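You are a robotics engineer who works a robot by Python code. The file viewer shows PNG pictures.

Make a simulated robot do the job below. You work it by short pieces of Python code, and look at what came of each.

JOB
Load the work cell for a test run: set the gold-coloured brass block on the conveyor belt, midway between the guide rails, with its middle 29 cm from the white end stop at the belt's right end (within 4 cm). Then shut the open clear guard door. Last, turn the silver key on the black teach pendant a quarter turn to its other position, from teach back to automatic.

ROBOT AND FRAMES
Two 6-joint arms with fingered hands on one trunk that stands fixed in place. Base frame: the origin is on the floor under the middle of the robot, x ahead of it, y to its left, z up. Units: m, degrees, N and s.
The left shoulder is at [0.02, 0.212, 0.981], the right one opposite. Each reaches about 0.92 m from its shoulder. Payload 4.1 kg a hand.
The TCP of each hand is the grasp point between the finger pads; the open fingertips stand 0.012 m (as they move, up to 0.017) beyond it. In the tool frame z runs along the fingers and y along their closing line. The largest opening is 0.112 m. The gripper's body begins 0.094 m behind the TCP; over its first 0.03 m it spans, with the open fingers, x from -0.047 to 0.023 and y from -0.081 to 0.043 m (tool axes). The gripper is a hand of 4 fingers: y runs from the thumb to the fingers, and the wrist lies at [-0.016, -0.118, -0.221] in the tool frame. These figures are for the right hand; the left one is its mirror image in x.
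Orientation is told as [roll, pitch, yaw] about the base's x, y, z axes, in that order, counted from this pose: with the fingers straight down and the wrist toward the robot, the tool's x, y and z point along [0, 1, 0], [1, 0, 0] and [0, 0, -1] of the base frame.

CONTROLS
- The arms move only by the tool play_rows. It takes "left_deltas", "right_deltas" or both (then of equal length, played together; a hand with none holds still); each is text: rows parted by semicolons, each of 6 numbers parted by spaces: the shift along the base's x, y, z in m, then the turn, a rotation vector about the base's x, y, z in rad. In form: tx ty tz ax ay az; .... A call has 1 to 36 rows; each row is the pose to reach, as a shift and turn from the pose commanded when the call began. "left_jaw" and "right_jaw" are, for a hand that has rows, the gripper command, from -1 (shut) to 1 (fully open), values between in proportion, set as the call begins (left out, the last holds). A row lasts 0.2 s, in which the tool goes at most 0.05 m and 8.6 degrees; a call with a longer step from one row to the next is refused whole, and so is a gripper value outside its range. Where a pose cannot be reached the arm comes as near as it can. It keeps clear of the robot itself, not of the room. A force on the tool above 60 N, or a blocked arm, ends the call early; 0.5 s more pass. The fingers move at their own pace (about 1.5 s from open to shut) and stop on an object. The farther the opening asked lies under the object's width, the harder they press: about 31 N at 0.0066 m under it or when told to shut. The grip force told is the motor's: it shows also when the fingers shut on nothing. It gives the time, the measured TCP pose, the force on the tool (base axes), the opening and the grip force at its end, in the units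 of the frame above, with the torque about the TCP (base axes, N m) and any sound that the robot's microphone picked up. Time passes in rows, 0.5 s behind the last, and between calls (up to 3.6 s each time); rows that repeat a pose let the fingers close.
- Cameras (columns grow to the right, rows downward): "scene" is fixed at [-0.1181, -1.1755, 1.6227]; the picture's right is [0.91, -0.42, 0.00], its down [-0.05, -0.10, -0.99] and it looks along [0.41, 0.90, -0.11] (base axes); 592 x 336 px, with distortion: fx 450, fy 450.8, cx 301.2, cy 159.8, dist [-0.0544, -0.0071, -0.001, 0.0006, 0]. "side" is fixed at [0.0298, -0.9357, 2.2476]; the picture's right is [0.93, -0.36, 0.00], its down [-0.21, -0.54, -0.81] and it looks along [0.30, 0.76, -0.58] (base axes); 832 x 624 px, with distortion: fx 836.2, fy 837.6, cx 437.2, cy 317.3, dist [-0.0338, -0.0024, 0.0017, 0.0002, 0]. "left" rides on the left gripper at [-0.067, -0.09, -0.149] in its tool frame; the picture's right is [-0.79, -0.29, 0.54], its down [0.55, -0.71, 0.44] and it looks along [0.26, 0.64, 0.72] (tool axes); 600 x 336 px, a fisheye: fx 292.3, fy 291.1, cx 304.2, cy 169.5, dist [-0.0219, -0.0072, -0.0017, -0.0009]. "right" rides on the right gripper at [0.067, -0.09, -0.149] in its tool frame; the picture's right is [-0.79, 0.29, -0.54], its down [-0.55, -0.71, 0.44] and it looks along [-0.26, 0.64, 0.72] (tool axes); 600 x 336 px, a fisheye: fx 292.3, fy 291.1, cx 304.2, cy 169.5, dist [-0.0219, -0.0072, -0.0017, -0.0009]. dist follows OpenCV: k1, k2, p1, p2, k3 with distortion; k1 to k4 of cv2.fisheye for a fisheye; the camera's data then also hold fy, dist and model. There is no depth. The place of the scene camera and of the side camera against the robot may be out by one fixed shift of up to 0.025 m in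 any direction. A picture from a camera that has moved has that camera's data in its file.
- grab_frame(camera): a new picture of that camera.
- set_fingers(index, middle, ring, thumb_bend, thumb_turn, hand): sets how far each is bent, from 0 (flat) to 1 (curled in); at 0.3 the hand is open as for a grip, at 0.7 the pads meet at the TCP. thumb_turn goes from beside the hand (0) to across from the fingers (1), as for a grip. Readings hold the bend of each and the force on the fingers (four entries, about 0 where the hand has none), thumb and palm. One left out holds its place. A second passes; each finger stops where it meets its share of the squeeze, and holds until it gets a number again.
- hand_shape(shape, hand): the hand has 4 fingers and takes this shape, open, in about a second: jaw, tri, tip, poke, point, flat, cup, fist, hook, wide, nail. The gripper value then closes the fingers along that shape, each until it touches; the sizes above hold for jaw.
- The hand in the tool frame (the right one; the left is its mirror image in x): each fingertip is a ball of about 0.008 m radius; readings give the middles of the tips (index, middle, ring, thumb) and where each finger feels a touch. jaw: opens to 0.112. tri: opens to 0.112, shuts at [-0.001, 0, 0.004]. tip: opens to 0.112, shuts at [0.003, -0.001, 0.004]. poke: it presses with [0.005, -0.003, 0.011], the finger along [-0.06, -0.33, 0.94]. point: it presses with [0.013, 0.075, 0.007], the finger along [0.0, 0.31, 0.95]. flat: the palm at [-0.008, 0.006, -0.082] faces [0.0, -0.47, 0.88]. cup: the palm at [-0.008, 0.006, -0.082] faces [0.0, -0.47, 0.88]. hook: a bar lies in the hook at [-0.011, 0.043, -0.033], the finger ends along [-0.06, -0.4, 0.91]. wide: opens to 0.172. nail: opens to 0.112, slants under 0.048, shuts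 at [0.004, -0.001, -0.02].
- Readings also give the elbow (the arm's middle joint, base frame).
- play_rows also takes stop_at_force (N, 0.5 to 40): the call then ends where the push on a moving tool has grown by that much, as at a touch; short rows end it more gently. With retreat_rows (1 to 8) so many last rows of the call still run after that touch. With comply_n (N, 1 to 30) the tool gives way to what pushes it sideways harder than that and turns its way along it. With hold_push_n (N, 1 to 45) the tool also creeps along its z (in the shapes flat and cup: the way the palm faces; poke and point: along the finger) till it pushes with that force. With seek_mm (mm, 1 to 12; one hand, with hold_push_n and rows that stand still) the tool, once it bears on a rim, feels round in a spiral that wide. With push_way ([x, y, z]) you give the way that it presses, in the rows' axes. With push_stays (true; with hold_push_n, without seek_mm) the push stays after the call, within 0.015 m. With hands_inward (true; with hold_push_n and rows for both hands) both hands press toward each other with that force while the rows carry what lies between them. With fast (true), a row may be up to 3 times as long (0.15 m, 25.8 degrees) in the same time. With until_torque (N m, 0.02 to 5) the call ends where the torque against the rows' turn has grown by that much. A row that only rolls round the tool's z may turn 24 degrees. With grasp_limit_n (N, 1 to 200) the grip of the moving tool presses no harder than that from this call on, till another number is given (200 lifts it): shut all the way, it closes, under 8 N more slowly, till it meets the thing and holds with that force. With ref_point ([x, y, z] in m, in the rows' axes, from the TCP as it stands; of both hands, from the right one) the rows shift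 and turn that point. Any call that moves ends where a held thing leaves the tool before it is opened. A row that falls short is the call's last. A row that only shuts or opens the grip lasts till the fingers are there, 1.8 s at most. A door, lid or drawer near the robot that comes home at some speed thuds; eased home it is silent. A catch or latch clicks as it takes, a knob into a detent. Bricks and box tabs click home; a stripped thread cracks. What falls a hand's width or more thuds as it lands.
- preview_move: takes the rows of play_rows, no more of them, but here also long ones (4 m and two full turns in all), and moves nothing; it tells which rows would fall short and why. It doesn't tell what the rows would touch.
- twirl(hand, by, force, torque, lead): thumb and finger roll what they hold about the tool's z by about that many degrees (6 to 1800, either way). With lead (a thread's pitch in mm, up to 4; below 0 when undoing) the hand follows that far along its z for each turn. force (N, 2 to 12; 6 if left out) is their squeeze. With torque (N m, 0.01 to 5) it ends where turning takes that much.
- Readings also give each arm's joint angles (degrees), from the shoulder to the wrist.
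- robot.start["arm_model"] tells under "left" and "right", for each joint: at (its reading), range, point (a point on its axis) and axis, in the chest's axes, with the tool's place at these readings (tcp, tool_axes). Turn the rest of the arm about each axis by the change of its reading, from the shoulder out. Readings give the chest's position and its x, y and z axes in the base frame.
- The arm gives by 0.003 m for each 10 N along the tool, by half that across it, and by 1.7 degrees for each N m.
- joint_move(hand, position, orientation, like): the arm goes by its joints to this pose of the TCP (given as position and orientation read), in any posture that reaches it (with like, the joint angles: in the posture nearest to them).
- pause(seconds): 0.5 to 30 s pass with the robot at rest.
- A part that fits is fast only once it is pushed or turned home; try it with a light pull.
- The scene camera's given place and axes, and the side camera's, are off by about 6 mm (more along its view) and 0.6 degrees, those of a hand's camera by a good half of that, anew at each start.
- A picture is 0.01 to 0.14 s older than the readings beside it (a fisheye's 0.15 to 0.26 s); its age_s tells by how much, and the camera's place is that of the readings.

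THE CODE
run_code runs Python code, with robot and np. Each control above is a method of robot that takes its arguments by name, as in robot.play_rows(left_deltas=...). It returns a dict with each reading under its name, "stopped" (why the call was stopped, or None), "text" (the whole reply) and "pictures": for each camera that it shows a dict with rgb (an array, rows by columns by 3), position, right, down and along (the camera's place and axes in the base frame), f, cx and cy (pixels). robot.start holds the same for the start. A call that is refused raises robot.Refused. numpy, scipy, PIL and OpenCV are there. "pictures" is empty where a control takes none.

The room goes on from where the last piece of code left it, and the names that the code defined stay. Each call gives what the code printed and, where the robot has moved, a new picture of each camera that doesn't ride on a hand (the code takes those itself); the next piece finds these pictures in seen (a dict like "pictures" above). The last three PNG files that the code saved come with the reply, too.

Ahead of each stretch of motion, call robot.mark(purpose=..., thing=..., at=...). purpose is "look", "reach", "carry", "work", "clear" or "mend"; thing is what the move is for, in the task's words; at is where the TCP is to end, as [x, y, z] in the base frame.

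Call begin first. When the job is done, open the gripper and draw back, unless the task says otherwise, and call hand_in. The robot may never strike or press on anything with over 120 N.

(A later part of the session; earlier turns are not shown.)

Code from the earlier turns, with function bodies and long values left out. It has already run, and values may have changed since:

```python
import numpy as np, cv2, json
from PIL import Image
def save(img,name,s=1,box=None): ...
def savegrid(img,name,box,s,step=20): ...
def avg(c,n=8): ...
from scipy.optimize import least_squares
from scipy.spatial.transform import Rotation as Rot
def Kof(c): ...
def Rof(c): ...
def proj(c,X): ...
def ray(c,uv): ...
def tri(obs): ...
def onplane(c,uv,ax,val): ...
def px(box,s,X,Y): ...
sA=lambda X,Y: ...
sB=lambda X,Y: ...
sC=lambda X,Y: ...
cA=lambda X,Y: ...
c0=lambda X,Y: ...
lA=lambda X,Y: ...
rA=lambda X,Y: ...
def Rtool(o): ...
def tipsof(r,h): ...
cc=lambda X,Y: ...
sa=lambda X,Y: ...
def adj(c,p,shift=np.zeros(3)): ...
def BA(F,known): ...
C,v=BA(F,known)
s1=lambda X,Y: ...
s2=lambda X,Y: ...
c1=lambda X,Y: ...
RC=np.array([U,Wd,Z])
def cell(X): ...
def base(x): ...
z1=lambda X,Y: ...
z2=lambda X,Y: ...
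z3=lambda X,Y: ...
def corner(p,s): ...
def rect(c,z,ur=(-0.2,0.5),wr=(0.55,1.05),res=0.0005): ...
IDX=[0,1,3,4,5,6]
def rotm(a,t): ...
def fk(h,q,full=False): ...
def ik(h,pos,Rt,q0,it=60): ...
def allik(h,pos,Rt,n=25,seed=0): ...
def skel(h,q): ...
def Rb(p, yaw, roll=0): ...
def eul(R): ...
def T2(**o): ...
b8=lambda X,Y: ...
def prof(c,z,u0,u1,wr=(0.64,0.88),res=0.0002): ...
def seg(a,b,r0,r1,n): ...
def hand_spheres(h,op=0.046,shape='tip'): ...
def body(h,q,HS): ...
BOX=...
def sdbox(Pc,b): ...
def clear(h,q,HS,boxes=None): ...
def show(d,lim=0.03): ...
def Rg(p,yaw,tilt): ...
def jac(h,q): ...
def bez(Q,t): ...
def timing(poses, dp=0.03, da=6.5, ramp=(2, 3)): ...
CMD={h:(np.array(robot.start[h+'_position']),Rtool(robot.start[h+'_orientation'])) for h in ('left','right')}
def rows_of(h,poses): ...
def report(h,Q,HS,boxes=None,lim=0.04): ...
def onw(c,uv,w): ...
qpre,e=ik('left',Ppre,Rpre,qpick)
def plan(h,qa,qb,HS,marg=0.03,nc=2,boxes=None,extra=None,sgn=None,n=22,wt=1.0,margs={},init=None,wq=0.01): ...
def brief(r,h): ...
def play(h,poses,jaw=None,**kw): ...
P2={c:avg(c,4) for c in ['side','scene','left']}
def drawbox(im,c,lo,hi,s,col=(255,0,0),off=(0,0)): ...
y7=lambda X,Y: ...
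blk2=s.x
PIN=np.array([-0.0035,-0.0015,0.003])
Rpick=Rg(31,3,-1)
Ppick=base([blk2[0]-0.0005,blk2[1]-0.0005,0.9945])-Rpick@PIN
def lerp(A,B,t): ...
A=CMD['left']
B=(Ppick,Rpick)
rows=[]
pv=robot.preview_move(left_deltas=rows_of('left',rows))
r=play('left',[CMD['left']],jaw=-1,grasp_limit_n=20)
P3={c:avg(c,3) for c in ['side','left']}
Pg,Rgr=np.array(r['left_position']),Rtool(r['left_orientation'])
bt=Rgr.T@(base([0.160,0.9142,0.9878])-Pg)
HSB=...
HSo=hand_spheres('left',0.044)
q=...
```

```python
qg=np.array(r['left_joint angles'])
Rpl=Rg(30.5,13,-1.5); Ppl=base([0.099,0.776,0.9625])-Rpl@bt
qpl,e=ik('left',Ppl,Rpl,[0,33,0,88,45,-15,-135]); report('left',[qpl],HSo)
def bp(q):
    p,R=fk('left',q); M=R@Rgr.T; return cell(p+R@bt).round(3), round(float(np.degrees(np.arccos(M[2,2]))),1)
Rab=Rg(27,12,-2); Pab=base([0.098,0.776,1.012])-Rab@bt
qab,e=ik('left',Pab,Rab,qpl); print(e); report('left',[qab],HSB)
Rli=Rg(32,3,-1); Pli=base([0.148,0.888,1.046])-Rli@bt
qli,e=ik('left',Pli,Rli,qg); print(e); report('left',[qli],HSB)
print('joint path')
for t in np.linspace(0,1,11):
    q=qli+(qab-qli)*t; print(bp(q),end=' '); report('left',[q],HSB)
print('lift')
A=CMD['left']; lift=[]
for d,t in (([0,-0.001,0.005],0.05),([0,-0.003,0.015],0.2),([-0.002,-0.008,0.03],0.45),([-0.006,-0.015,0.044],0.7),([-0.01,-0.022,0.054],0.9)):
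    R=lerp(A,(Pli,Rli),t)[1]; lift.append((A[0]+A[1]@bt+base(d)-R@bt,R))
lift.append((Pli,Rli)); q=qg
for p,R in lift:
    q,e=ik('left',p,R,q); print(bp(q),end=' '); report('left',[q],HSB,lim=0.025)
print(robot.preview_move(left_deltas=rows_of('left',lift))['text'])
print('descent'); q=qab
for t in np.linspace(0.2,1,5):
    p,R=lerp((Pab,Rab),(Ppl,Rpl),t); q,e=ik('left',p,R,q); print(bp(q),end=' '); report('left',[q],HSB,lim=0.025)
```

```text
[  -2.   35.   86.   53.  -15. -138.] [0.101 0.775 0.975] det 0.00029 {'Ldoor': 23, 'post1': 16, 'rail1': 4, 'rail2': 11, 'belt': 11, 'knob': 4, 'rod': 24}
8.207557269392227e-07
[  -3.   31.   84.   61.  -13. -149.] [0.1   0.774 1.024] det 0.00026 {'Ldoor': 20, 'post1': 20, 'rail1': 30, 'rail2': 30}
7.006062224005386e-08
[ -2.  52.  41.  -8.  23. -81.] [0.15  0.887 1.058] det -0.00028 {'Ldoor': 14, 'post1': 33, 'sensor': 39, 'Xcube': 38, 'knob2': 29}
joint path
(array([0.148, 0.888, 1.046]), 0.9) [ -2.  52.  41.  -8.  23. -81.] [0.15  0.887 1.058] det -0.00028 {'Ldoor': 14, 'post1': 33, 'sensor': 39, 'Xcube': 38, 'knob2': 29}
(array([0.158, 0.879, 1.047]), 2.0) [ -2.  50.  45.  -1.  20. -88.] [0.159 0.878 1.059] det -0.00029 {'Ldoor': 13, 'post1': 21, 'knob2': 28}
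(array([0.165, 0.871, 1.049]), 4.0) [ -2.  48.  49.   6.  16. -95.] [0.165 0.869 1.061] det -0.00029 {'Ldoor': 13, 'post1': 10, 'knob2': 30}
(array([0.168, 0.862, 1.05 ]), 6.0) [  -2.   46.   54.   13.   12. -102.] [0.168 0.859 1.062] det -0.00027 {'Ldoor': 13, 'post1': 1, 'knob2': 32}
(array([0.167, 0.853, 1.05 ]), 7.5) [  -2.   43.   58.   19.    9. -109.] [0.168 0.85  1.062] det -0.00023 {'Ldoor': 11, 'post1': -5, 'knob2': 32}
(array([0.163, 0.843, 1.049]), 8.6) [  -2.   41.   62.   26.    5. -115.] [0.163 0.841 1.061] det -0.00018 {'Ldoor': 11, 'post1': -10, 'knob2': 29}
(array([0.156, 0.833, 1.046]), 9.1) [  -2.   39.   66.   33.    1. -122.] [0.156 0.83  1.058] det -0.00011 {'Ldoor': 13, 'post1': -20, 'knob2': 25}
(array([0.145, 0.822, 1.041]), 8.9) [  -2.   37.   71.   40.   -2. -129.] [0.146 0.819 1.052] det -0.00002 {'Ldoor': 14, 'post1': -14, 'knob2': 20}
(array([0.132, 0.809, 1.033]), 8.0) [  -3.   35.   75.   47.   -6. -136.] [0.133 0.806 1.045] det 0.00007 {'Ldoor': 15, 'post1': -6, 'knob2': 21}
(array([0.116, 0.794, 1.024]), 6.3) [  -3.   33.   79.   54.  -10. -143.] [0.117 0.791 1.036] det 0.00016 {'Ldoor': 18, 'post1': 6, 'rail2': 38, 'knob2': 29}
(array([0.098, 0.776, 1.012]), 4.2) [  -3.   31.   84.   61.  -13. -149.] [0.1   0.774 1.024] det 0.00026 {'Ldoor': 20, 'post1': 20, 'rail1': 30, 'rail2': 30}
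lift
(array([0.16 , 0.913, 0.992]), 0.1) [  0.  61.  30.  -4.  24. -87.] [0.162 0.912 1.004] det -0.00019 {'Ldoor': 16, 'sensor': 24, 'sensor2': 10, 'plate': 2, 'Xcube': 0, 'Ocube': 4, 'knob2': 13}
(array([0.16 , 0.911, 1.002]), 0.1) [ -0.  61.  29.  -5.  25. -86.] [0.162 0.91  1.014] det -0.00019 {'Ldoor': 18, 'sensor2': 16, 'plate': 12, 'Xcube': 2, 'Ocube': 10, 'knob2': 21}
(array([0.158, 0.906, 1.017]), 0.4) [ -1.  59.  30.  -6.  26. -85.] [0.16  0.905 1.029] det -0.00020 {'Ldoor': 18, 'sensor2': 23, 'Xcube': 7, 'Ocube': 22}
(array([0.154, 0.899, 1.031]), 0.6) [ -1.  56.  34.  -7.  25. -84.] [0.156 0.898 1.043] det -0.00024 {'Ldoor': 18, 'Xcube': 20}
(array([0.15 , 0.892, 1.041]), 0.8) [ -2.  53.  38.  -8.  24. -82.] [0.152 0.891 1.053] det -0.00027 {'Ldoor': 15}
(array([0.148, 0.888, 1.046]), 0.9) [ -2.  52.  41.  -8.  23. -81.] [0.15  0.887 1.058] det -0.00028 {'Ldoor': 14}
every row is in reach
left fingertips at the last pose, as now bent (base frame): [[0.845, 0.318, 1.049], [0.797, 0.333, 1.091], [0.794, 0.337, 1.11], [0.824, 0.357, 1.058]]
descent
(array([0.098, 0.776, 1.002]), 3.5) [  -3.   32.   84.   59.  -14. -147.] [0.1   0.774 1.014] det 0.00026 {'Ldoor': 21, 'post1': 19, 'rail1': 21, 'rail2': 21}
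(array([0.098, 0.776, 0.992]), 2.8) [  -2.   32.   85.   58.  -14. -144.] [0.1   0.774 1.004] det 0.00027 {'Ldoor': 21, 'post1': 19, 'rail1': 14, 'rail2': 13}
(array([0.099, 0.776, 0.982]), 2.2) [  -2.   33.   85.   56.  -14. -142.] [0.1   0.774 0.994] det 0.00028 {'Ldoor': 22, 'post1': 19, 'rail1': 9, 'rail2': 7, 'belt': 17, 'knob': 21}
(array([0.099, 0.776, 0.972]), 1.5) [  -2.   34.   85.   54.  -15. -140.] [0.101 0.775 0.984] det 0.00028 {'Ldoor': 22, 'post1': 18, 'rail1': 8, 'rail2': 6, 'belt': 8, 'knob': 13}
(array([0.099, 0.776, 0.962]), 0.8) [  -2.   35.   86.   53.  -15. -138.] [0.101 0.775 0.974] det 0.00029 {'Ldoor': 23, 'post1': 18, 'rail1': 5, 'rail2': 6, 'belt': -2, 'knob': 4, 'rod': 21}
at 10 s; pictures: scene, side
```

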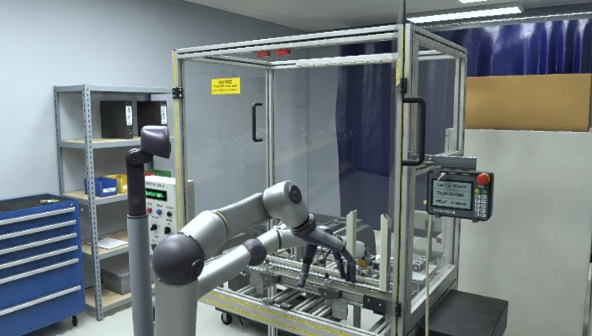

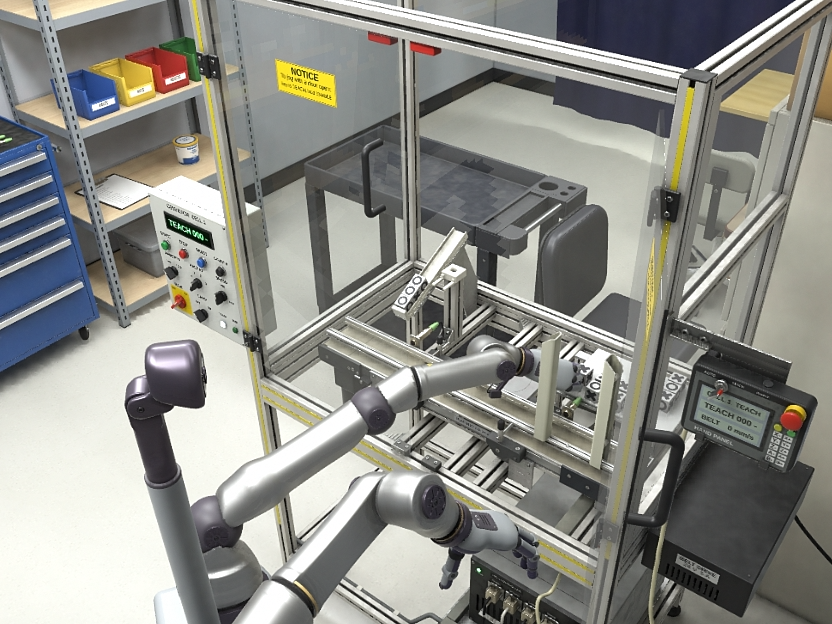

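```python
BX={k:BOX[k] for k in ('Ldoor','post1','rail1','rail2','knob','knob2','sensor','sensor2')}
def full(x):
    q=np.zeros(7); q[IDX]=x; return q
Pli=base([0.146,0.890,1.046])-Rli@bt; qli,e=ik('left',Pli,Rli,qg)
def resx(x,verbose=False):
    a,b=full(x[:6]),full(x[6:]); out=[]
    Q=[qli+(a-qli)*t for t in (0.33,0.66)]+[a+(b-a)*t for t in np.linspace(0,1,8)]+[b+(qab-b)*t for t in (0.33,0.66)]
    Ps=[]
    for q in Q:
        c=clear('left',q,HSB,BX); out+= [300*max(0,0.024-v) for v in c.values()]
        p,R=fk('left',q); M=R@Rgr.T; out+=[4*M[0,2],4*M[1,2]]; Ps.append(p)
    out+=[max(0,np.linalg.det(jac('left',a))+0.00016)*3e4,max(0,0.00016-np.linalg.det(jac('left',b)))*3e4]
    out+=list(0.01*(a-qli))+list(0.01*(b-a))+list(0.01*(qab-b))
    out+=list(15*np.diff(np.array([Pli]+Ps+[Pab]),axis=0).ravel())
    return np.array(out)
best=[]
for j5 in (-10,20,50):
    x0=np.array([-1,44,57,j5,10,-90-j5, -1,36,76,j5+10,-10,-100-j5])
    s=least_squares(resx,x0,x_scale=5,max_nfev=40); best.append((s.cost,s.x)); print(j5,s.cost,s.x.round(0))
x=min(best,key=lambda a:a[0])[1]; qa_,qb_=full(x[:6]),full(x[6:])
for q in [qli+(qa_-qli)*t for t in (0,0.33,0.66)]+[qa_+(qb_-qa_)*t for t in np.linspace(0,1,8)]+[qb_+(qab-qb_)*t for t in (0.33,0.66,1)]:
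    print(bp(q),end=' '); report('left',[q],HSB)
```

```text
-10 13.709041178508208 [ -10.   42.   29.  -34.   46.  -57.   -8.   22.   77.   82.  -29. -165.]
20 10.793733628597954 [  -1.   64.   26.    2.   17.  -98.   -3.   37.   77.   33.  -33. -121.]
50 14.359117700604559 [  -9.   39.   41.  -29.   28.  -62.   -8.   21.   77.  101.  -35. -183.]
(array([0.146, 0.89 , 1.046]), 0.9) [ -2.  52.  39.  -8.  24. -82.] [0.148 0.889 1.058] det -0.00028 {'Ldoor': 13, 'post1': 35, 'sensor': 36, 'Xcube': 37, 'knob2': 30}
(array([0.163, 0.902, 1.037]), 2.5) [ -2.  56.  35.  -4.  22. -87.] [0.164 0.9   1.049] det -0.00023 {'Ldoor': 20, 'post1': 34, 'sensor2': 35, 'Xcube': 22, 'Ocube': 35, 'knob2': 34}
(array([0.178, 0.913, 1.028]), 5.9) [ -1.  60.  31.  -1.  20. -92.] [0.179 0.911 1.04 ] det -0.00018 {'Ldoor': 24, 'post1': 33, 'sensor2': 25, 'plate': 37, 'Xcube': 8, 'Ocube': 18}
(array([0.192, 0.923, 1.018]), 9.4) [ -1.  64.  26.   2.  17. -98.] [0.193 0.92  1.03 ] det -0.00013 {'Ldoor': 30, 'post1': 28, 'rail1': 31, 'knob': 39, 'rod': 38, 'sensor': 30, 'sensor2': 24, 'plate': 27, 'Xcube': -3, 'Ocube': 2, 'knob2': 36}
(array([0.192, 0.921, 1.035]), 12.6) [  -2.   60.   34.    7.   10. -101.] [0.192 0.917 1.046] det -0.00013 {'Ldoor': 26, 'post1': 27, 'rail1': 35, 'knob': 37, 'rod': 40, 'sensor': 34, 'sensor2': 35, 'Xcube': 13, 'Ocube': 13}
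(array([0.186, 0.917, 1.049]), 15.6) [  -2.   56.   41.   11.    3. -104.] [0.186 0.912 1.06 ] det -0.00007 {'Ldoor': 25, 'post1': 24, 'rail1': 39, 'knob': 33, 'sensor': 39, 'Xcube': 28, 'Ocube': 28}
(array([0.174, 0.91 , 1.06 ]), 18.2) [  -2.   52.   48.   15.   -4. -108.] [0.174 0.906 1.072] det 0.00004 {'Ldoor': 23, 'post1': 23, 'knob': 28}
(array([0.156, 0.902, 1.069]), 20.3) [  -2.   49.   56.   20.  -12. -111.] [0.156 0.897 1.08 ] det 0.00019 {'Ldoor': 21, 'post1': 21, 'knob': 24}
(array([0.133, 0.89 , 1.075]), 21.7) [  -3.   45.   63.   24.  -19. -114.] [0.133 0.885 1.086] det 0.00036 {'Ldoor': 23, 'post1': 24, 'knob': 23}
(array([0.104, 0.875, 1.077]), 22.5) [  -3.   41.   70.   28.  -26. -117.] [0.105 0.87  1.088] det 0.00054 {'Ldoor': 23, 'post1': 31, 'knob': 31}
(array([0.071, 0.856, 1.077]), 22.7) [  -3.   37.   77.   33.  -33. -121.] [0.072 0.851 1.088] det 0.00071 {'Ldoor': 27, 'sensor': 24}
(array([0.073, 0.834, 1.047]), 15.2) [  -3.   35.   80.   42.  -27. -130.] [0.075 0.83  1.059] det 0.00056 {'Ldoor': 24, 'post1': 35, 'sensor': 25, 'knob2': 39}
(array([0.082, 0.807, 1.026]), 9.1) [  -3.   33.   82.   52.  -20. -140.] [0.084 0.804 1.037] det 0.00041 {'Ldoor': 22, 'post1': 28, 'rail2': 39, 'sensor': 34, 'knob2': 30}
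(array([0.098, 0.776, 1.012]), 4.2) [  -3.   31.   84.   61.  -13. -149.] [0.1   0.774 1.024] det 0.00026 {'Ldoor': 20, 'post1': 20, 'rail1': 30, 'rail2': 30}
at 10 s; pictures: none, as the robot has not moved
```

```python
BX={k:BOX[k] for k in ('Ldoor','post1','rail1','rail2','knob','knob2','sensor','sensor2','Xcube','Ocube')}
def resx(x,m=0.014):
    a,b=full(x[:6]),full(x[6:]); out=[]
    Q=[qli+(a-qli)*t for t in (0.33,0.66)]+[a+(b-a)*t for t in np.linspace(0,1,8)]+[b+(qpl2-b)*t for t in (0.33,0.66)]
    Ps=[]
    for q in Q:
        c=clear('left',q,HSB,BX); out+= [400*max(0,m-v) for v in c.values()]
        p,R=fk('left',q); M=R@Rgr.T; out+=[4*M[0,2],4*M[1,2]]; Ps.append(p)
    out+=[max(0,np.linalg.det(jac('left',a))+0.00017)*3e4,max(0,0.00017-np.linalg.det(jac('left',b)))*3e4]
    out+=list(0.01*(a-qli))+list(0.01*(b-a))+list(0.01*(qpl2-b))
    out+=list(25*np.diff(np.array([Pli]+Ps+[Pab]),axis=0).ravel())
    return np.array(out)
qpl2=qab
best=[]
for j5 in (-10,10,40):
    x0=np.array([0,48,50,j5,14,-90-j5, -1,38,76,j5+10,-12,-100-j5])
    s=least_squares(resx,x0,x_scale=5,max_nfev=40); best.append((s.cost,s.x)); print(j5,s.cost,s.x.round(0))
x=min(best,key=lambda a:a[0])[1]; qa_,qb_=full(x[:6]),full(x[6:])
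for q in [qli+(qa_-qli)*t for t in (0,0.33,0.66)]+[qa_+(qb_-qa_)*t for t in np.linspace(0,1,8)]+[qb_+(qab-qb_)*t for t in (0.33,0.66,1)]:
    print(bp(q),end=' '); report('left',[q],HSB)
```

```text
-10 3.625230991216391 [ -3.  55.  35. -14.  27. -77.  -1.  40.  74.   9. -14. -98.]
10 3.625512876836398 [ -3.  55.  36. -14.  27. -77.  -1.  40.  74.   9. -14. -98.]
40 3.625230784665294 [ -3.  55.  35. -14.  27. -77.  -1.  40.  74.   9. -14. -98.]
(array([0.146, 0.89 , 1.046]), 0.9) [ -2.  52.  39.  -8.  24. -82.] [0.148 0.889 1.058] det -0.00028 {'Ldoor': 13, 'post1': 35, 'sensor': 36, 'Xcube': 37, 'knob2': 30}
(array([0.148, 0.89 , 1.044]), 1.4) [ -2.  53.  38. -10.  25. -81.] [0.15  0.889 1.056] det -0.00027 {'Ldoor': 16, 'post1': 34, 'sensor': 39, 'Xcube': 35, 'knob2': 28}
(array([0.149, 0.891, 1.042]), 2.1) [ -2.  54.  37. -12.  26. -79.] [0.151 0.89  1.053] det -0.00026 {'Ldoor': 20, 'post1': 33, 'Xcube': 33, 'knob2': 27}
(array([0.151, 0.891, 1.039]), 2.9) [ -3.  55.  35. -14.  27. -77.] [0.153 0.89  1.051] det -0.00024 {'Ldoor': 24, 'post1': 31, 'Xcube': 31, 'knob2': 25}
(array([0.157, 0.89 , 1.041]), 0.3) [ -2.  53.  41. -10.  21. -80.] [0.159 0.888 1.053] det -0.00025 {'Ldoor': 21, 'post1': 27, 'Xcube': 34, 'knob2': 27}
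(array([0.161, 0.887, 1.043]), 2.7) [ -2.  51.  47.  -7.  16. -83.] [0.162 0.885 1.055] det -0.00022 {'Ldoor': 18, 'post1': 23, 'Xcube': 38, 'knob2': 28}
(array([0.161, 0.883, 1.045]), 5.4) [ -2.  48.  52.  -4.  10. -86.] [0.162 0.88  1.057] det -0.00016 {'Ldoor': 16, 'post1': 20, 'knob2': 28}
(array([0.157, 0.878, 1.046]), 7.9) [ -2.  46.  58.  -1.   4. -89.] [0.158 0.875 1.058] det -0.00007 {'Ldoor': 16, 'post1': 15, 'knob2': 26}
(array([0.15 , 0.873, 1.047]), 10.2) [ -2.  44.  63.   2.  -2. -92.] [0.151 0.87  1.059] det 0.00004 {'Ldoor': 14, 'post1': 14, 'knob2': 24}
(array([0.14 , 0.866, 1.047]), 12.2) [ -1.  42.  69.   6.  -8. -95.] [0.14  0.863 1.059] det 0.00017 {'Ldoor': 13, 'post1': 14, 'sensor': 37, 'knob2': 23}
(array([0.125, 0.858, 1.046]), 14.0) [ -1.  40.  74.   9. -14. -98.] [0.125 0.855 1.057] det 0.00030 {'Ldoor': 14, 'post1': 14, 'sensor': 35, 'knob2': 21}
(array([0.11 , 0.837, 1.033]), 11.3) [  -2.   37.   77.   26.  -14. -115.] [0.111 0.833 1.045] det 0.00026 {'Ldoor': 15, 'post1': 14, 'knob2': 14}
(array([0.101, 0.809, 1.022]), 8.0) [  -2.   34.   80.   44.  -13. -132.] [0.102 0.806 1.033] det 0.00025 {'Ldoor': 17, 'post1': 18, 'rail2': 34, 'knob2': 15}
(array([0.098, 0.776, 1.012]), 4.2) [  -3.   31.   84.   61.  -13. -149.] [0.1   0.774 1.024] det 0.00026 {'Ldoor': 20, 'post1': 20, 'rail1': 30, 'rail2': 30}
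at 10 s; pictures: none, as the robot has not moved
```

```python
A=CMD['left']; Ba=fk('left',qa_); lift=[]
b0=A[0]+A[1]@bt; b1=Ba[0]+Ba[1]@bt; d=cell(b1-b0)
for tz,th in ((0.1,0.04),(0.3,0.14),(0.55,0.35),(0.78,0.62),(0.93,0.87),(1,1)):
    R=lerp(A,Ba,th)[1]; lift.append((b0+base([d[0]*th,d[1]*th,d[2]*tz])-R@bt,R))
q=qg
for p,R in lift:
    q,e=ik('left',p,R,q); print(bp(q),end=' '); report('left',[q],HSB,lim=0.025)
pv=robot.preview_move(left_deltas=rows_of('left',lift)); print(pv['text'])
if 'every row is in reach' in pv['text']:
    robot.mark(purpose='carry',thing='brass block',at=Ppl.round(3).tolist())
    r=play('left',lift)
    P4={c:avg(c,3) for c in ['side','left']}
    save(P4['left']['rgb'],'a.png',4,(220,90,460,320))
    savegrid(P4['side']['rgb'],'b.png',(380,300,640,450),5,20)
```

```text
code26:6: RuntimeWarning: invalid value encountered in arccos
  p,R=fk('left',q); M=R@Rgr.T; return cell(p+R@bt).round(3), round(float(np.degrees(np.arccos(M[2,2]))),1)
(array([0.16 , 0.914, 0.992]), nan) [  0.  61.  30.  -4.  24. -87.] [0.161 0.912 1.004] det -0.00019 {'Ldoor': 16, 'sensor': 25, 'sensor2': 10, 'plate': 2, 'Xcube': 0, 'Ocube': 5, 'knob2': 13}
(array([0.159, 0.911, 1.003]), 0.3) [ -0.  61.  29.  -5.  25. -85.] [0.16  0.91  1.015] det -0.00019 {'Ldoor': 18, 'sensor2': 17, 'plate': 13, 'Xcube': 2, 'Ocube': 11, 'knob2': 22}
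(array([0.157, 0.906, 1.016]), 0.9) [ -1.  59.  30.  -8.  26. -83.] [0.159 0.905 1.028] det -0.00020 {'Ldoor': 20, 'sensor2': 23, 'Xcube': 7, 'Ocube': 21}
(array([0.154, 0.9  , 1.028]), 1.8) [ -2.  57.  32. -10.  27. -81.] [0.156 0.899 1.04 ] det -0.00021 {'Ldoor': 22, 'Xcube': 17, 'knob2': 25}
(array([0.152, 0.894, 1.036]), 2.5) [ -2.  56.  34. -12.  27. -78.] [0.154 0.893 1.048] det -0.00023 {'Ldoor': 24, 'knob2': 24}
(array([0.151, 0.891, 1.039]), 2.9) [ -3.  55.  35. -14.  27. -77.] [0.153 0.89  1.051] det -0.00024 {'Ldoor': 24}
every row is in reach
left fingertips at the last pose, as now bent (base frame): [[0.85, 0.317, 1.042], [0.803, 0.33, 1.085], [0.8, 0.334, 1.104], [0.828, 0.356, 1.052]]
t 11.4 stopped None
left cell [0.1533 0.8901 1.0507] pos [0.8396, 0.3329, 1.0507] ori [57.4, 1.5, -54.8] F [-0.8, 0.3, -2.6] T [0.01, 0.01, 0.0] open 0.0266 grip 20.3
q [-2.5, 54.6, 0.0, 36.3, -13.2, 26.7, -77.8] ff [18.3, 0.0, 0.0, 0.1, 18.3, 0.0] tips [[-0.0084, 0.0197, 0.0049], [0.0104, -0.0198, -0.0554], [0.0284, -0.024, -0.0627], [0.0014, -0.0242, 0.0031]]
left_touch [[-0.007, 0.015, 0.0063], None, None, [0.0004, -0.018, 0.0037]]
left joints allow a turn about the tool's z of [0.0, 0.0]
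at 11 s; pictures: scene, side, a.png, b.png
```

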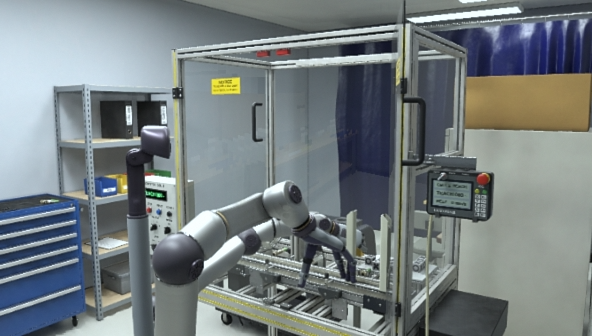

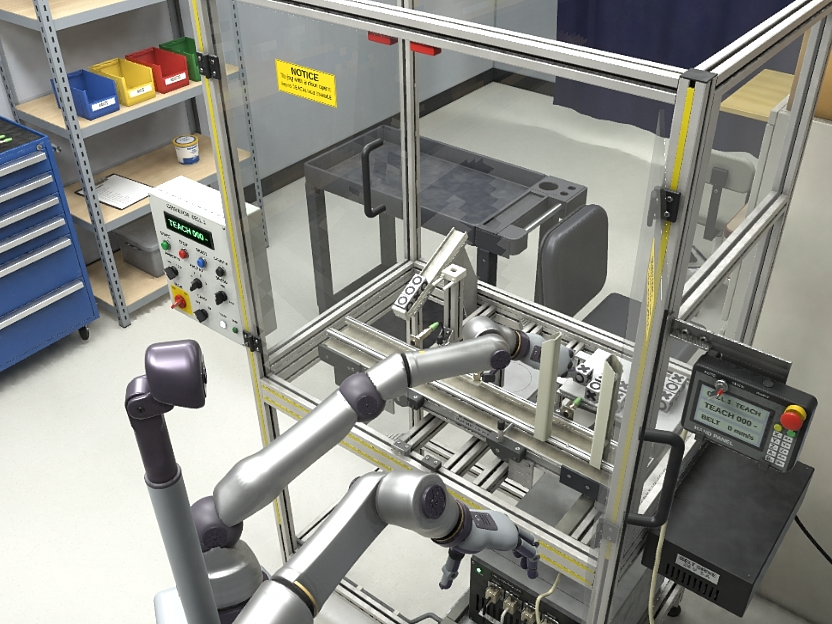

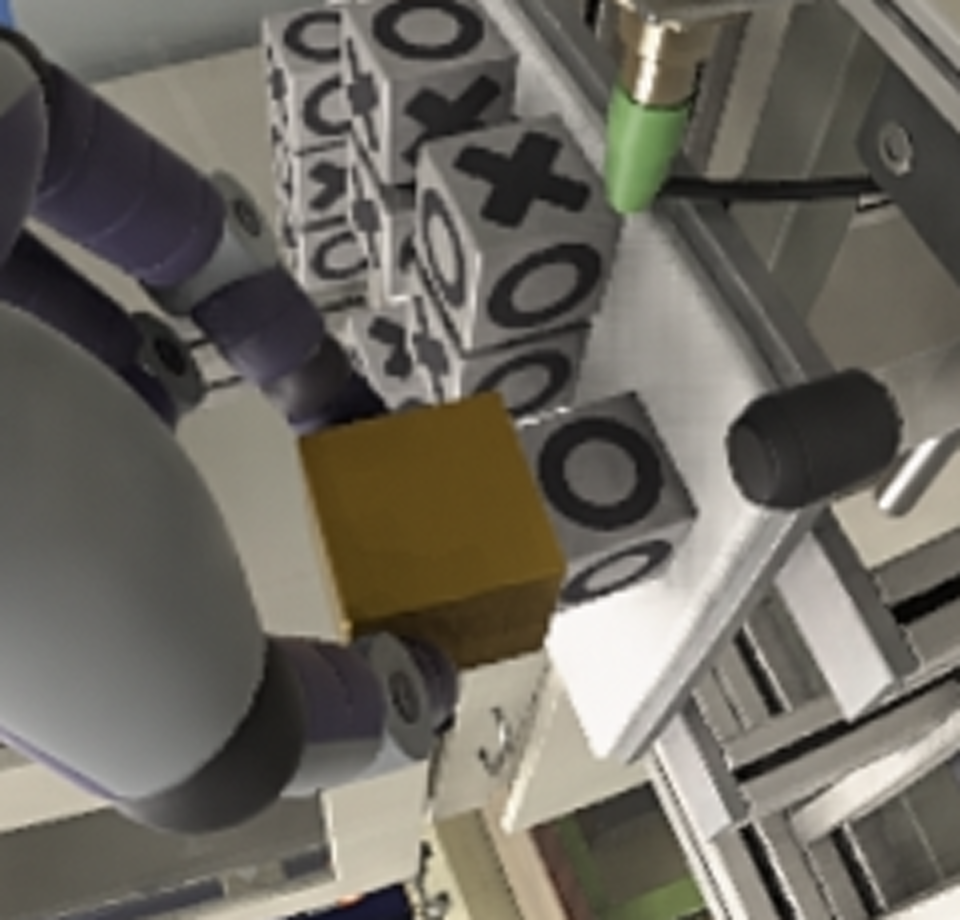

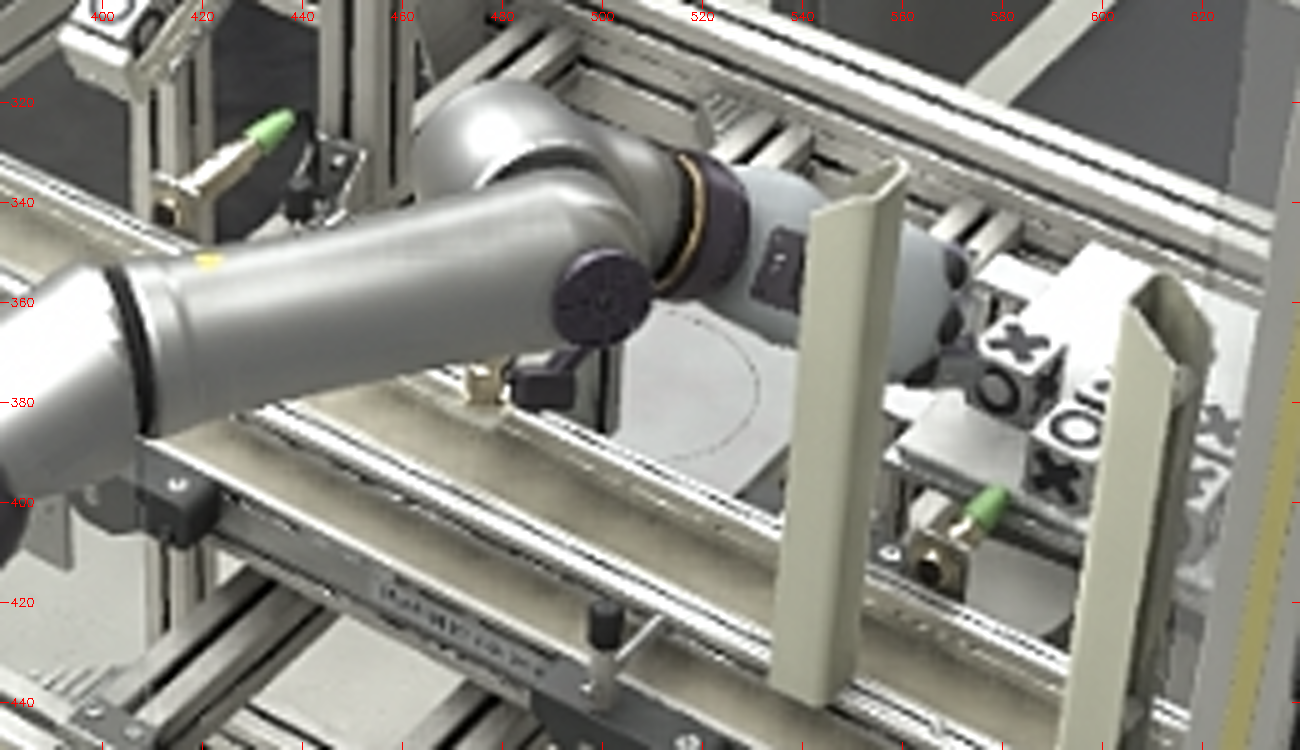

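```python
y4=lambda X,Y:px((220,90),4,X,Y)
def fitcube(c,obs,x0,a=0.032):
    def f(x):
        R=Rot.from_rotvec(x[3:]).as_matrix()
        return np.concatenate([proj(c,base(x[:3]+R@(np.array(sg)*a/2)))[0]-uv for sg,uv in obs]+[(x[:3]-x0[:3])/0.003])
    s=least_squares(f,x0); return s.x,s.fun
Pn,Rn=np.array(r['left_position']),Rtool(r['left_orientation'])
x,fu=fitcube(P4['left'],[((1,-1,1),y4(299,438)),((1,-1,-1),y4(499,392)),((-1,-1,-1),y4(565,573)),((-1,1,-1),y4(545,648)),((-1,-1,1),y4(349,625))],np.r_[cell(Pn+Rn@bt),0,0,0])
print(x[:3],np.degrees(x[3:]),fu.round(1),cell(Pn+Rn@bt))
Rbt=Rn.T@RC.T@Rot.from_rotvec(x[3:]).as_matrix(); bt2=Rn.T@(base(x[:3])-Pn); print(bt2)
print('block attitude at planned place',np.degrees(Rot.from_matrix(RC@Rpl@Rbt).as_rotvec()))
pb,Rbb=fk('left',qb_)
robot.mark(purpose='carry',thing='brass block',at=Ppl.round(3).tolist())
try:
    r=robot.joint_move(hand='left',position=pb.round(4).tolist(),orientation=eul(Rbb).round(2).tolist(),like=qb_.round(1).tolist())
    CMD['left']=(pb,Rbb); brief(r,'left'); print(qb_.round(1))
except robot.Refused as e: print('refused',e)
```

```text
[0.1516 0.8895 1.038 ] [-3.5465  5.13   -0.5552] [ 0.4  0.2  0.2  0.1 -0.1 -0.5 -0.3 -0.1 -0.2  0.3  0.1 -0.5 -0.2] [0.1512 0.8912 1.0387]
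[-0.011  -0.0014  0.0065]
block attitude at planned place [-1.4194  2.1823  8.6581]
t 13.1 stopped None
left cell [0.1254 0.8547 1.0565] pos [0.7949, 0.3383, 1.0565] ori [69.7, -10.2, -52.3] F [-0.2, -0.1, -3.7] T [-0.01, 0.03, 0.03] open 0.0265 grip 19.9
q [-1.2, 39.6, 0.0, 74.5, 7.7, -14.2, -96.9] ff [17.9, 0.0, 0.0, 0.0, 18.4, 0.1] tips [[-0.0084, 0.0197, 0.0049], [0.0104, -0.0198, -0.0554], [0.0284, -0.024, -0.0627], [0.0005, -0.024, 0.0025]]
left_touch [[-0.0072, 0.0144, 0.0052], None, None, [0.0002, -0.0175, 0.0028]]
[ -1.3  39.6   0.   74.1   8.7 -13.8 -98. ]
at 13 s; pictures: scene, side
```

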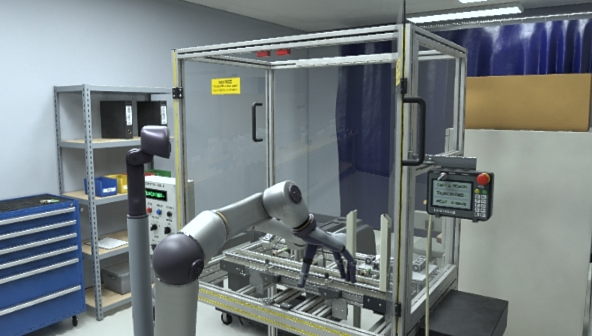

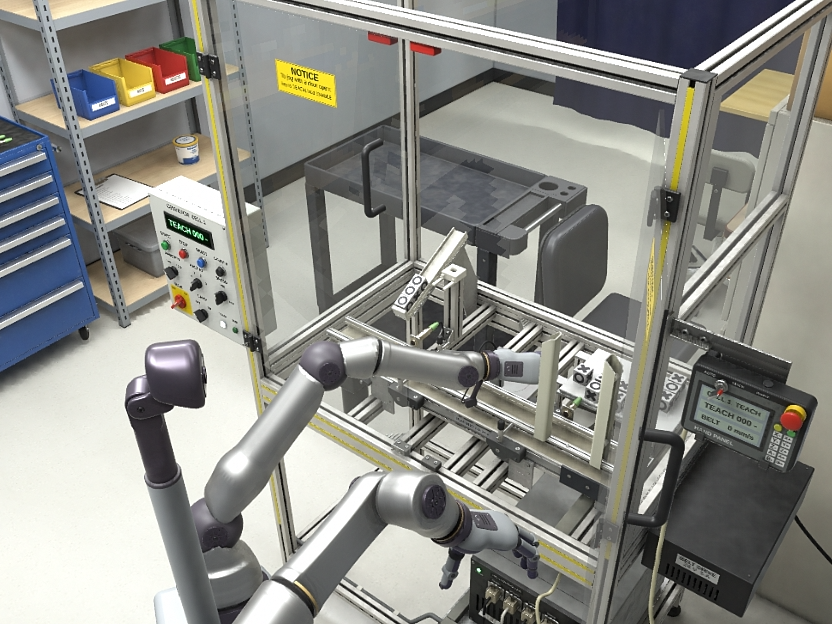

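```python
bt=bt2
qn=np.array(r['left_joint angles'])
for p,yw,tl_ in ((30.5,13,-3),(30.5,12,-3),(30.5,11,-3),(30,12,-2)):
    R=Rg(p,yw,tl_); Pp=base([0.099,0.776,0.9625])-R@bt; q,e=ik('left',Pp,R,qpl); print(p,yw,tl_,np.degrees(Rot.from_matrix(RC@R@Rbt).as_rotvec()).round(1),end=' '); report('left',[q],HSo)
Rpl=Rg(30.5,12,-3); Ppl=base([0.099,0.776,0.9625])-Rpl@bt; qpl,e=ik('left',Ppl,Rpl,qpl)
Rab=Rg(28.5,12,-3); Pab=base([0.099,0.776,0.995])-Rab@bt; qab,e=ik('left',Pab,Rab,qpl)
Rm=Rg(25,10,-4); qm,e=ik('left',base([0.096,0.785,1.04])-Rm@bt,Rm,qab)
Qd=bez(np.array([qn,qm,qab]),np.linspace(0,1,200)); poses=[fk('left',q) for q in Qd]; ii=timing(poses,dp=0.02,da=4)
for q in Qd[ii]:
    print(bp(q)[0],end=' '); report('left',[q],HSB)
rows=[poses[i] for i in ii]
pv=robot.preview_move(left_deltas=rows_of('left',rows)); print(pv['text'])
```

```text
30.5 13 -3 [-1.2  0.7  8.6] [  -2.   35.   87.   45.  -16. -129.] [0.1   0.776 0.975] det 0.00031 {'Ldoor': 18, 'post1': 17, 'rail1': 5, 'rail2': 9, 'belt': 13, 'knob': 5, 'rod': 25}
30.5 12 -3 [-1.2  0.7  7.6] [  -2.   34.   88.   42.  -16. -127.] [0.1   0.776 0.975] det 0.00030 {'Ldoor': 14, 'post1': 18, 'rail1': 5, 'rail2': 10, 'belt': 13, 'knob': 5, 'rod': 24}
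30.5 11 -3 [-1.2  0.7  6.6] [  -2.   34.   88.   39.  -15. -124.] [0.1   0.776 0.975] det 0.00029 {'Ldoor': 10, 'post1': 18, 'rail1': 6, 'rail2': 10, 'belt': 13, 'knob': 5, 'rod': 23}
30 12 -2 [-0.8  1.8  7.7] [  -2.   35.   87.   46.  -15. -131.] [0.1   0.776 0.975] det 0.00029 {'Ldoor': 17, 'post1': 17, 'rail1': 6, 'rail2': 10, 'belt': 12, 'knob': 4, 'rod': 24}
[0.121 0.853 1.044] [  -1.   39.   75.   12.  -14. -101.] [0.12  0.851 1.056] det 0.00030 {'Ldoor': 15, 'post1': 15, 'sensor': 36, 'knob2': 21}
[0.112 0.843 1.041] [  -1.   37.   76.   20.  -13. -109.] [0.112 0.841 1.054] det 0.00026 {'Ldoor': 13, 'post1': 16, 'knob2': 20}
[0.103 0.827 1.036] [  -2.   35.   78.   32.  -12. -121.] [0.103 0.825 1.049] det 0.00023 {'Ldoor': 12, 'post1': 20, 'knob2': 18}
[0.099 0.808 1.029] [  -2.   33.   80.   42.  -12. -131.] [0.099 0.807 1.042] det 0.00021 {'Ldoor': 11, 'post1': 22, 'knob2': 20}
[0.098 0.792 1.019] [  -2.   32.   82.   50.  -12. -138.] [0.099 0.791 1.032] det 0.00022 {'Ldoor': 11, 'post1': 22, 'rail2': 35, 'knob2': 30}
[0.098 0.782 1.008] [  -2.   32.   84.   53.  -13. -140.] [0.099 0.781 1.021] det 0.00023 {'Ldoor': 14, 'post1': 22, 'rail1': 31, 'rail2': 25, 'knob2': 39}
[0.099 0.777 1.   ] [  -2.   32.   85.   54.  -13. -140.] [0.1   0.777 1.012] det 0.00025 {'Ldoor': 16, 'post1': 21, 'rail1': 22, 'rail2': 18, 'belt': 35, 'knob': 38}
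[0.099 0.776 0.995] [  -3.   32.   85.   53.  -14. -139.] [0.1   0.776 1.008] det 0.00026 {'Ldoor': 17, 'post1': 20, 'rail1': 17, 'rail2': 15, 'belt': 31, 'knob': 34, 'rod': 37}
every row is in reach
left fingertips at the last pose, as now bent (base frame): [[0.729, 0.304, 0.999], [0.668, 0.305, 1.043], [0.665, 0.31, 1.061], [0.7, 0.338, 1.005]]
at 13 s; pictures: scene, side
```

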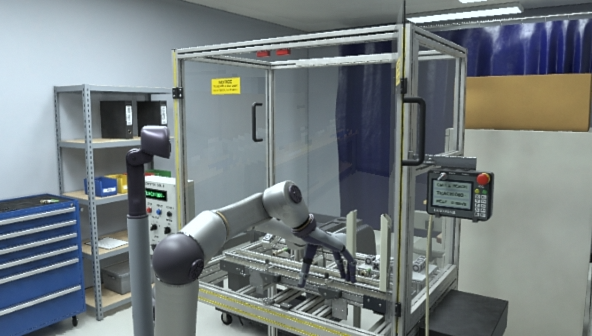

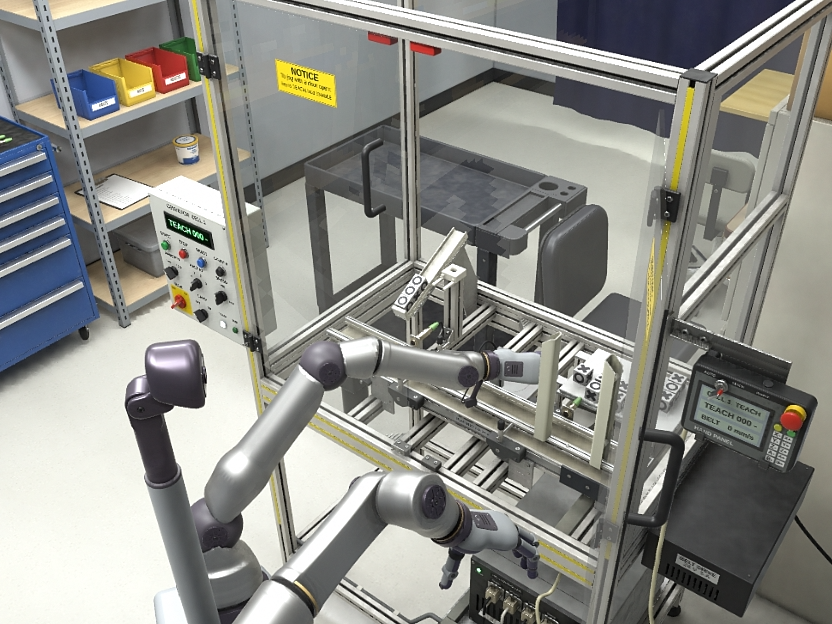

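```python
P5={c:avg(c,3) for c in ['left']}
rws=[]
for z in (0.966,0.969):
  for nm,c,u0,u1 in (('side',C['side'],0.03,0.1),('L0',C['left'],0.265,0.31),('L2',P2['left'],0.09,0.105),('L4',P4['left'],0.09,0.105),('L5',P5['left'],0.06,0.08),('L3',P3['left'],0.095,0.11)):
    pr_=prof(c,z,u0,u1); r_=np.tile(pr_[None],(50,1,1)).astype(np.uint8).copy(); cv2.putText(r_,'%s %.3f'%(nm,z),(2,14),0,0.5,(255,0,0),1); rws.append(r_)
  ax=np.full((24,rws[0].shape[1],3),255,np.uint8)
  for w in np.arange(0.65,0.88,0.01):
    X=int((w-0.64)/0.0002); cv2.line(ax,(X,0),(X,8),(0,0,0),1); cv2.putText(ax,'%.2f'%w,(X-15,20),0,0.4,(0,0,0),1)
  rws.append(ax)
Image.fromarray(np.vstack(rws)).save('a.png'); save(P5['left']['rgb'],'b.png',2)
for c in (P2,P3,P4,P5): print(cell(c['left']['position']))
```

```text
[0.0732 0.7206 1.0746]
[0.0799 0.7461 1.0177]
[0.0757 0.7221 1.0769]
[0.0582 0.6818 1.0308]
at 13 s; pictures: a.png, b.png
```

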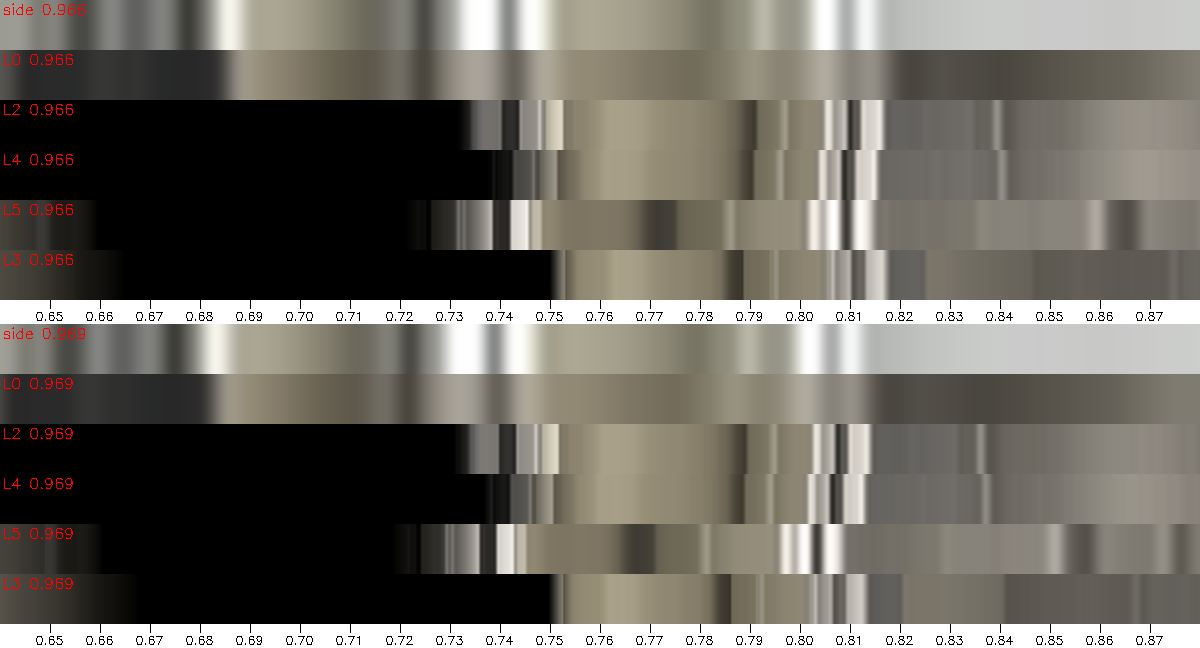

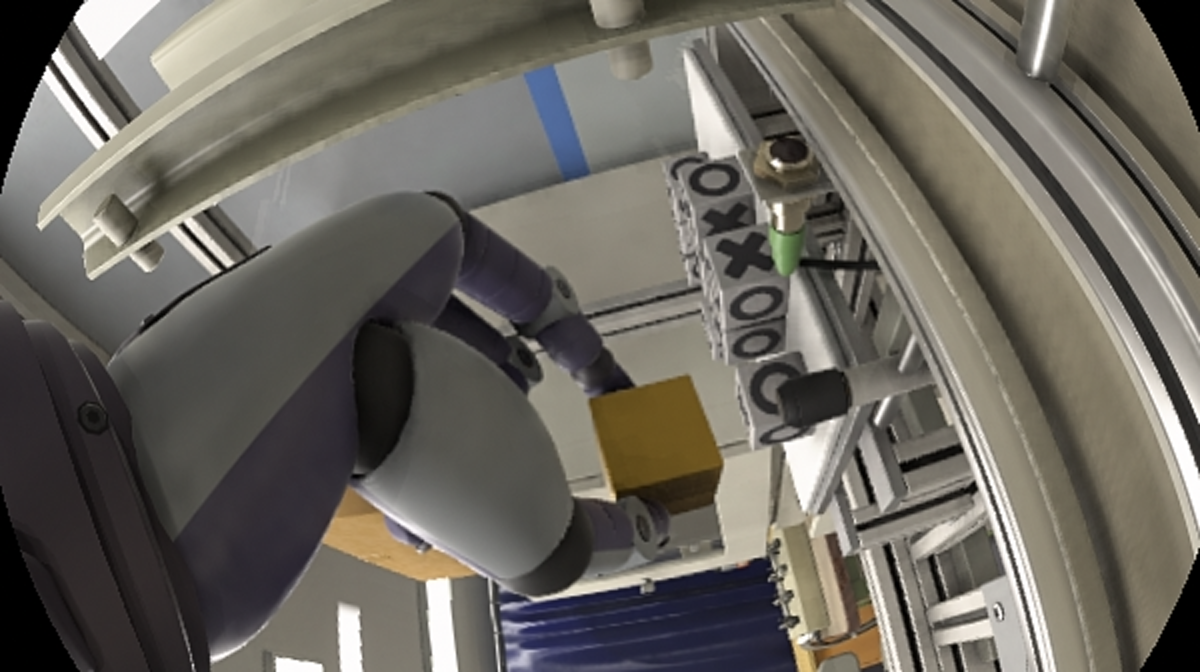

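```python
X,rs=tri([(P2['left'],np.array(y7(682,718))),(P4['left'],np.array(y4(752,462))),(P5['left'],np.array(px((0,0),2,783,404))),(P3['left'],np.array(y4(392,555)))]); print('knob top',cell(X),rs)
BOX['rail1']=([-0.5,0.731,0.94],[0.41,0.751,0.9655]); BOX['rail2']=([-0.5,0.805,0.94],[0.41,0.818,0.9655]); BOX['belt']=([-0.5,0.67,0.89],[0.41,0.85,0.942])
BOX['post1']=([0.183,0.719,0.96],[0.214,0.752,1.246])
Rpl=Rg(31.5,13,-3); Ppl=base([0.098,0.778,0.958])-Rpl@bt; qpl,e=ik('left',Ppl,Rpl,qpl); report('left',[qpl],HSo)
Rab=Rg(29,13,-3); Pab=base([0.098,0.778,0.992])-Rab@bt; qab,e=ik('left',Pab,Rab,qpl)
Rm=Rg(24,11,-4); qm,e=ik('left',base([0.098,0.787,1.04])-Rm@bt,Rm,qab)
Qd=bez(np.array([qn,qm,qab]),np.linspace(0,1,200)); poses=[fk('left',q) for q in Qd]; ii=timing(poses,dp=0.02,da=4)
ok=True
for q in Qd[ii]:
    print(bp(q)[0],end=' '); report('left',[q],HSB,lim=0.025); ok&=min(clear('left',q,HSB).values())>0.011
rows=[poses[i] for i in ii]
pv=robot.preview_move(left_deltas=rows_of('left',rows)); print(pv['text'],ok)
if ok and 'every row is in reach' in pv['text']:
    robot.mark(purpose='carry',thing='brass block',at=Ppl.round(3).tolist())
    r=play('left',rows)
    P6={c:avg(c,3) for c in ['side','left']}
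    save(P6['left']['rgb'],'a.png',2)
    savegrid(P6['side']['rgb'],'b.png',(380,320,600,470),6,20)
```

```text
knob top [0.1309 0.8511 1.0017] [ 0.6666  0.1747 -0.2274  1.0715 -0.9136 -0.6073  0.3181 -0.5784]
[  -2.   35.   86.   47.  -15. -131.] [0.099 0.778 0.971] det 0.00028 {'Ldoor': 16, 'post1': 18, 'rail1': 4, 'rail2': 11, 'belt': 13, 'knob': 2, 'rod': 24}
[0.121 0.853 1.044] [  -1.   39.   75.   12.  -14. -101.] [0.121 0.85  1.057] det 0.00030 {'Ldoor': 15, 'post1': 13, 'knob2': 21}
[0.114 0.842 1.042] [  -2.   37.   77.   20.  -14. -109.] [0.113 0.84  1.055] det 0.00028 {'Ldoor': 15, 'post1': 14, 'knob2': 21}
[0.105 0.825 1.037] [  -2.   35.   79.   32.  -13. -121.] [0.106 0.823 1.049] det 0.00025 {'Ldoor': 16, 'post1': 17, 'knob2': 19}
[0.101 0.808 1.029] [  -2.   33.   81.   42.  -13. -131.] [0.101 0.806 1.042] det 0.00025 {'Ldoor': 14, 'post1': 20, 'knob2': 20}
[0.099 0.792 1.017] [  -2.   32.   82.   51.  -13. -138.] [0.1   0.791 1.03 ] det 0.00025 {'Ldoor': 15, 'post1': 20}
[0.098 0.783 1.006] [  -2.   32.   83.   55.  -13. -142.] [0.099 0.782 1.018] det 0.00025 {'Ldoor': 17, 'post1': 21}
[0.098 0.779 0.997] [  -2.   32.   84.   56.  -14. -142.] [0.099 0.779 1.009] det 0.00026 {'Ldoor': 19, 'post1': 20, 'rail1': 21, 'rail2': 19}
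[0.098 0.778 0.992] [  -2.   33.   84.   57.  -14. -142.] [0.099 0.778 1.005] det 0.00026 {'Ldoor': 19, 'post1': 20, 'rail1': 17, 'rail2': 15}
every row is in reach
left fingertips at the last pose, as now bent (base frame): [[0.73, 0.307, 0.996], [0.67, 0.307, 1.04], [0.667, 0.311, 1.058], [0.701, 0.34, 1.002]] True
t 15.0 stopped None
left cell [0.0976 0.7785 1.0044] pos [0.7153, 0.3223, 1.0044] ori [60.8, -2.9, -45.6] F [0.4, 1.5, -3.1] T [0.0, 0.01, -0.01] open 0.0265 grip 20.1
q [-2.0, 32.6, 0.0, 83.6, 58.6, -13.3, -144.3] ff [18.1, 0.0, 0.0, 0.0, 18.1, 0.0] tips [[-0.0084, 0.0197, 0.0049], [0.0104, -0.0198, -0.0554], [0.0284, -0.024, -0.0627], [0.0005, -0.024, 0.0025]]
left_touch [[-0.0068, 0.015, 0.0049], None, None, [-0.0001, -0.0178, 0.0032]]
left joints allow a turn about the tool's z of [0.0, 0.0]
at 15 s; pictures: scene, side, a.png, b.png
```

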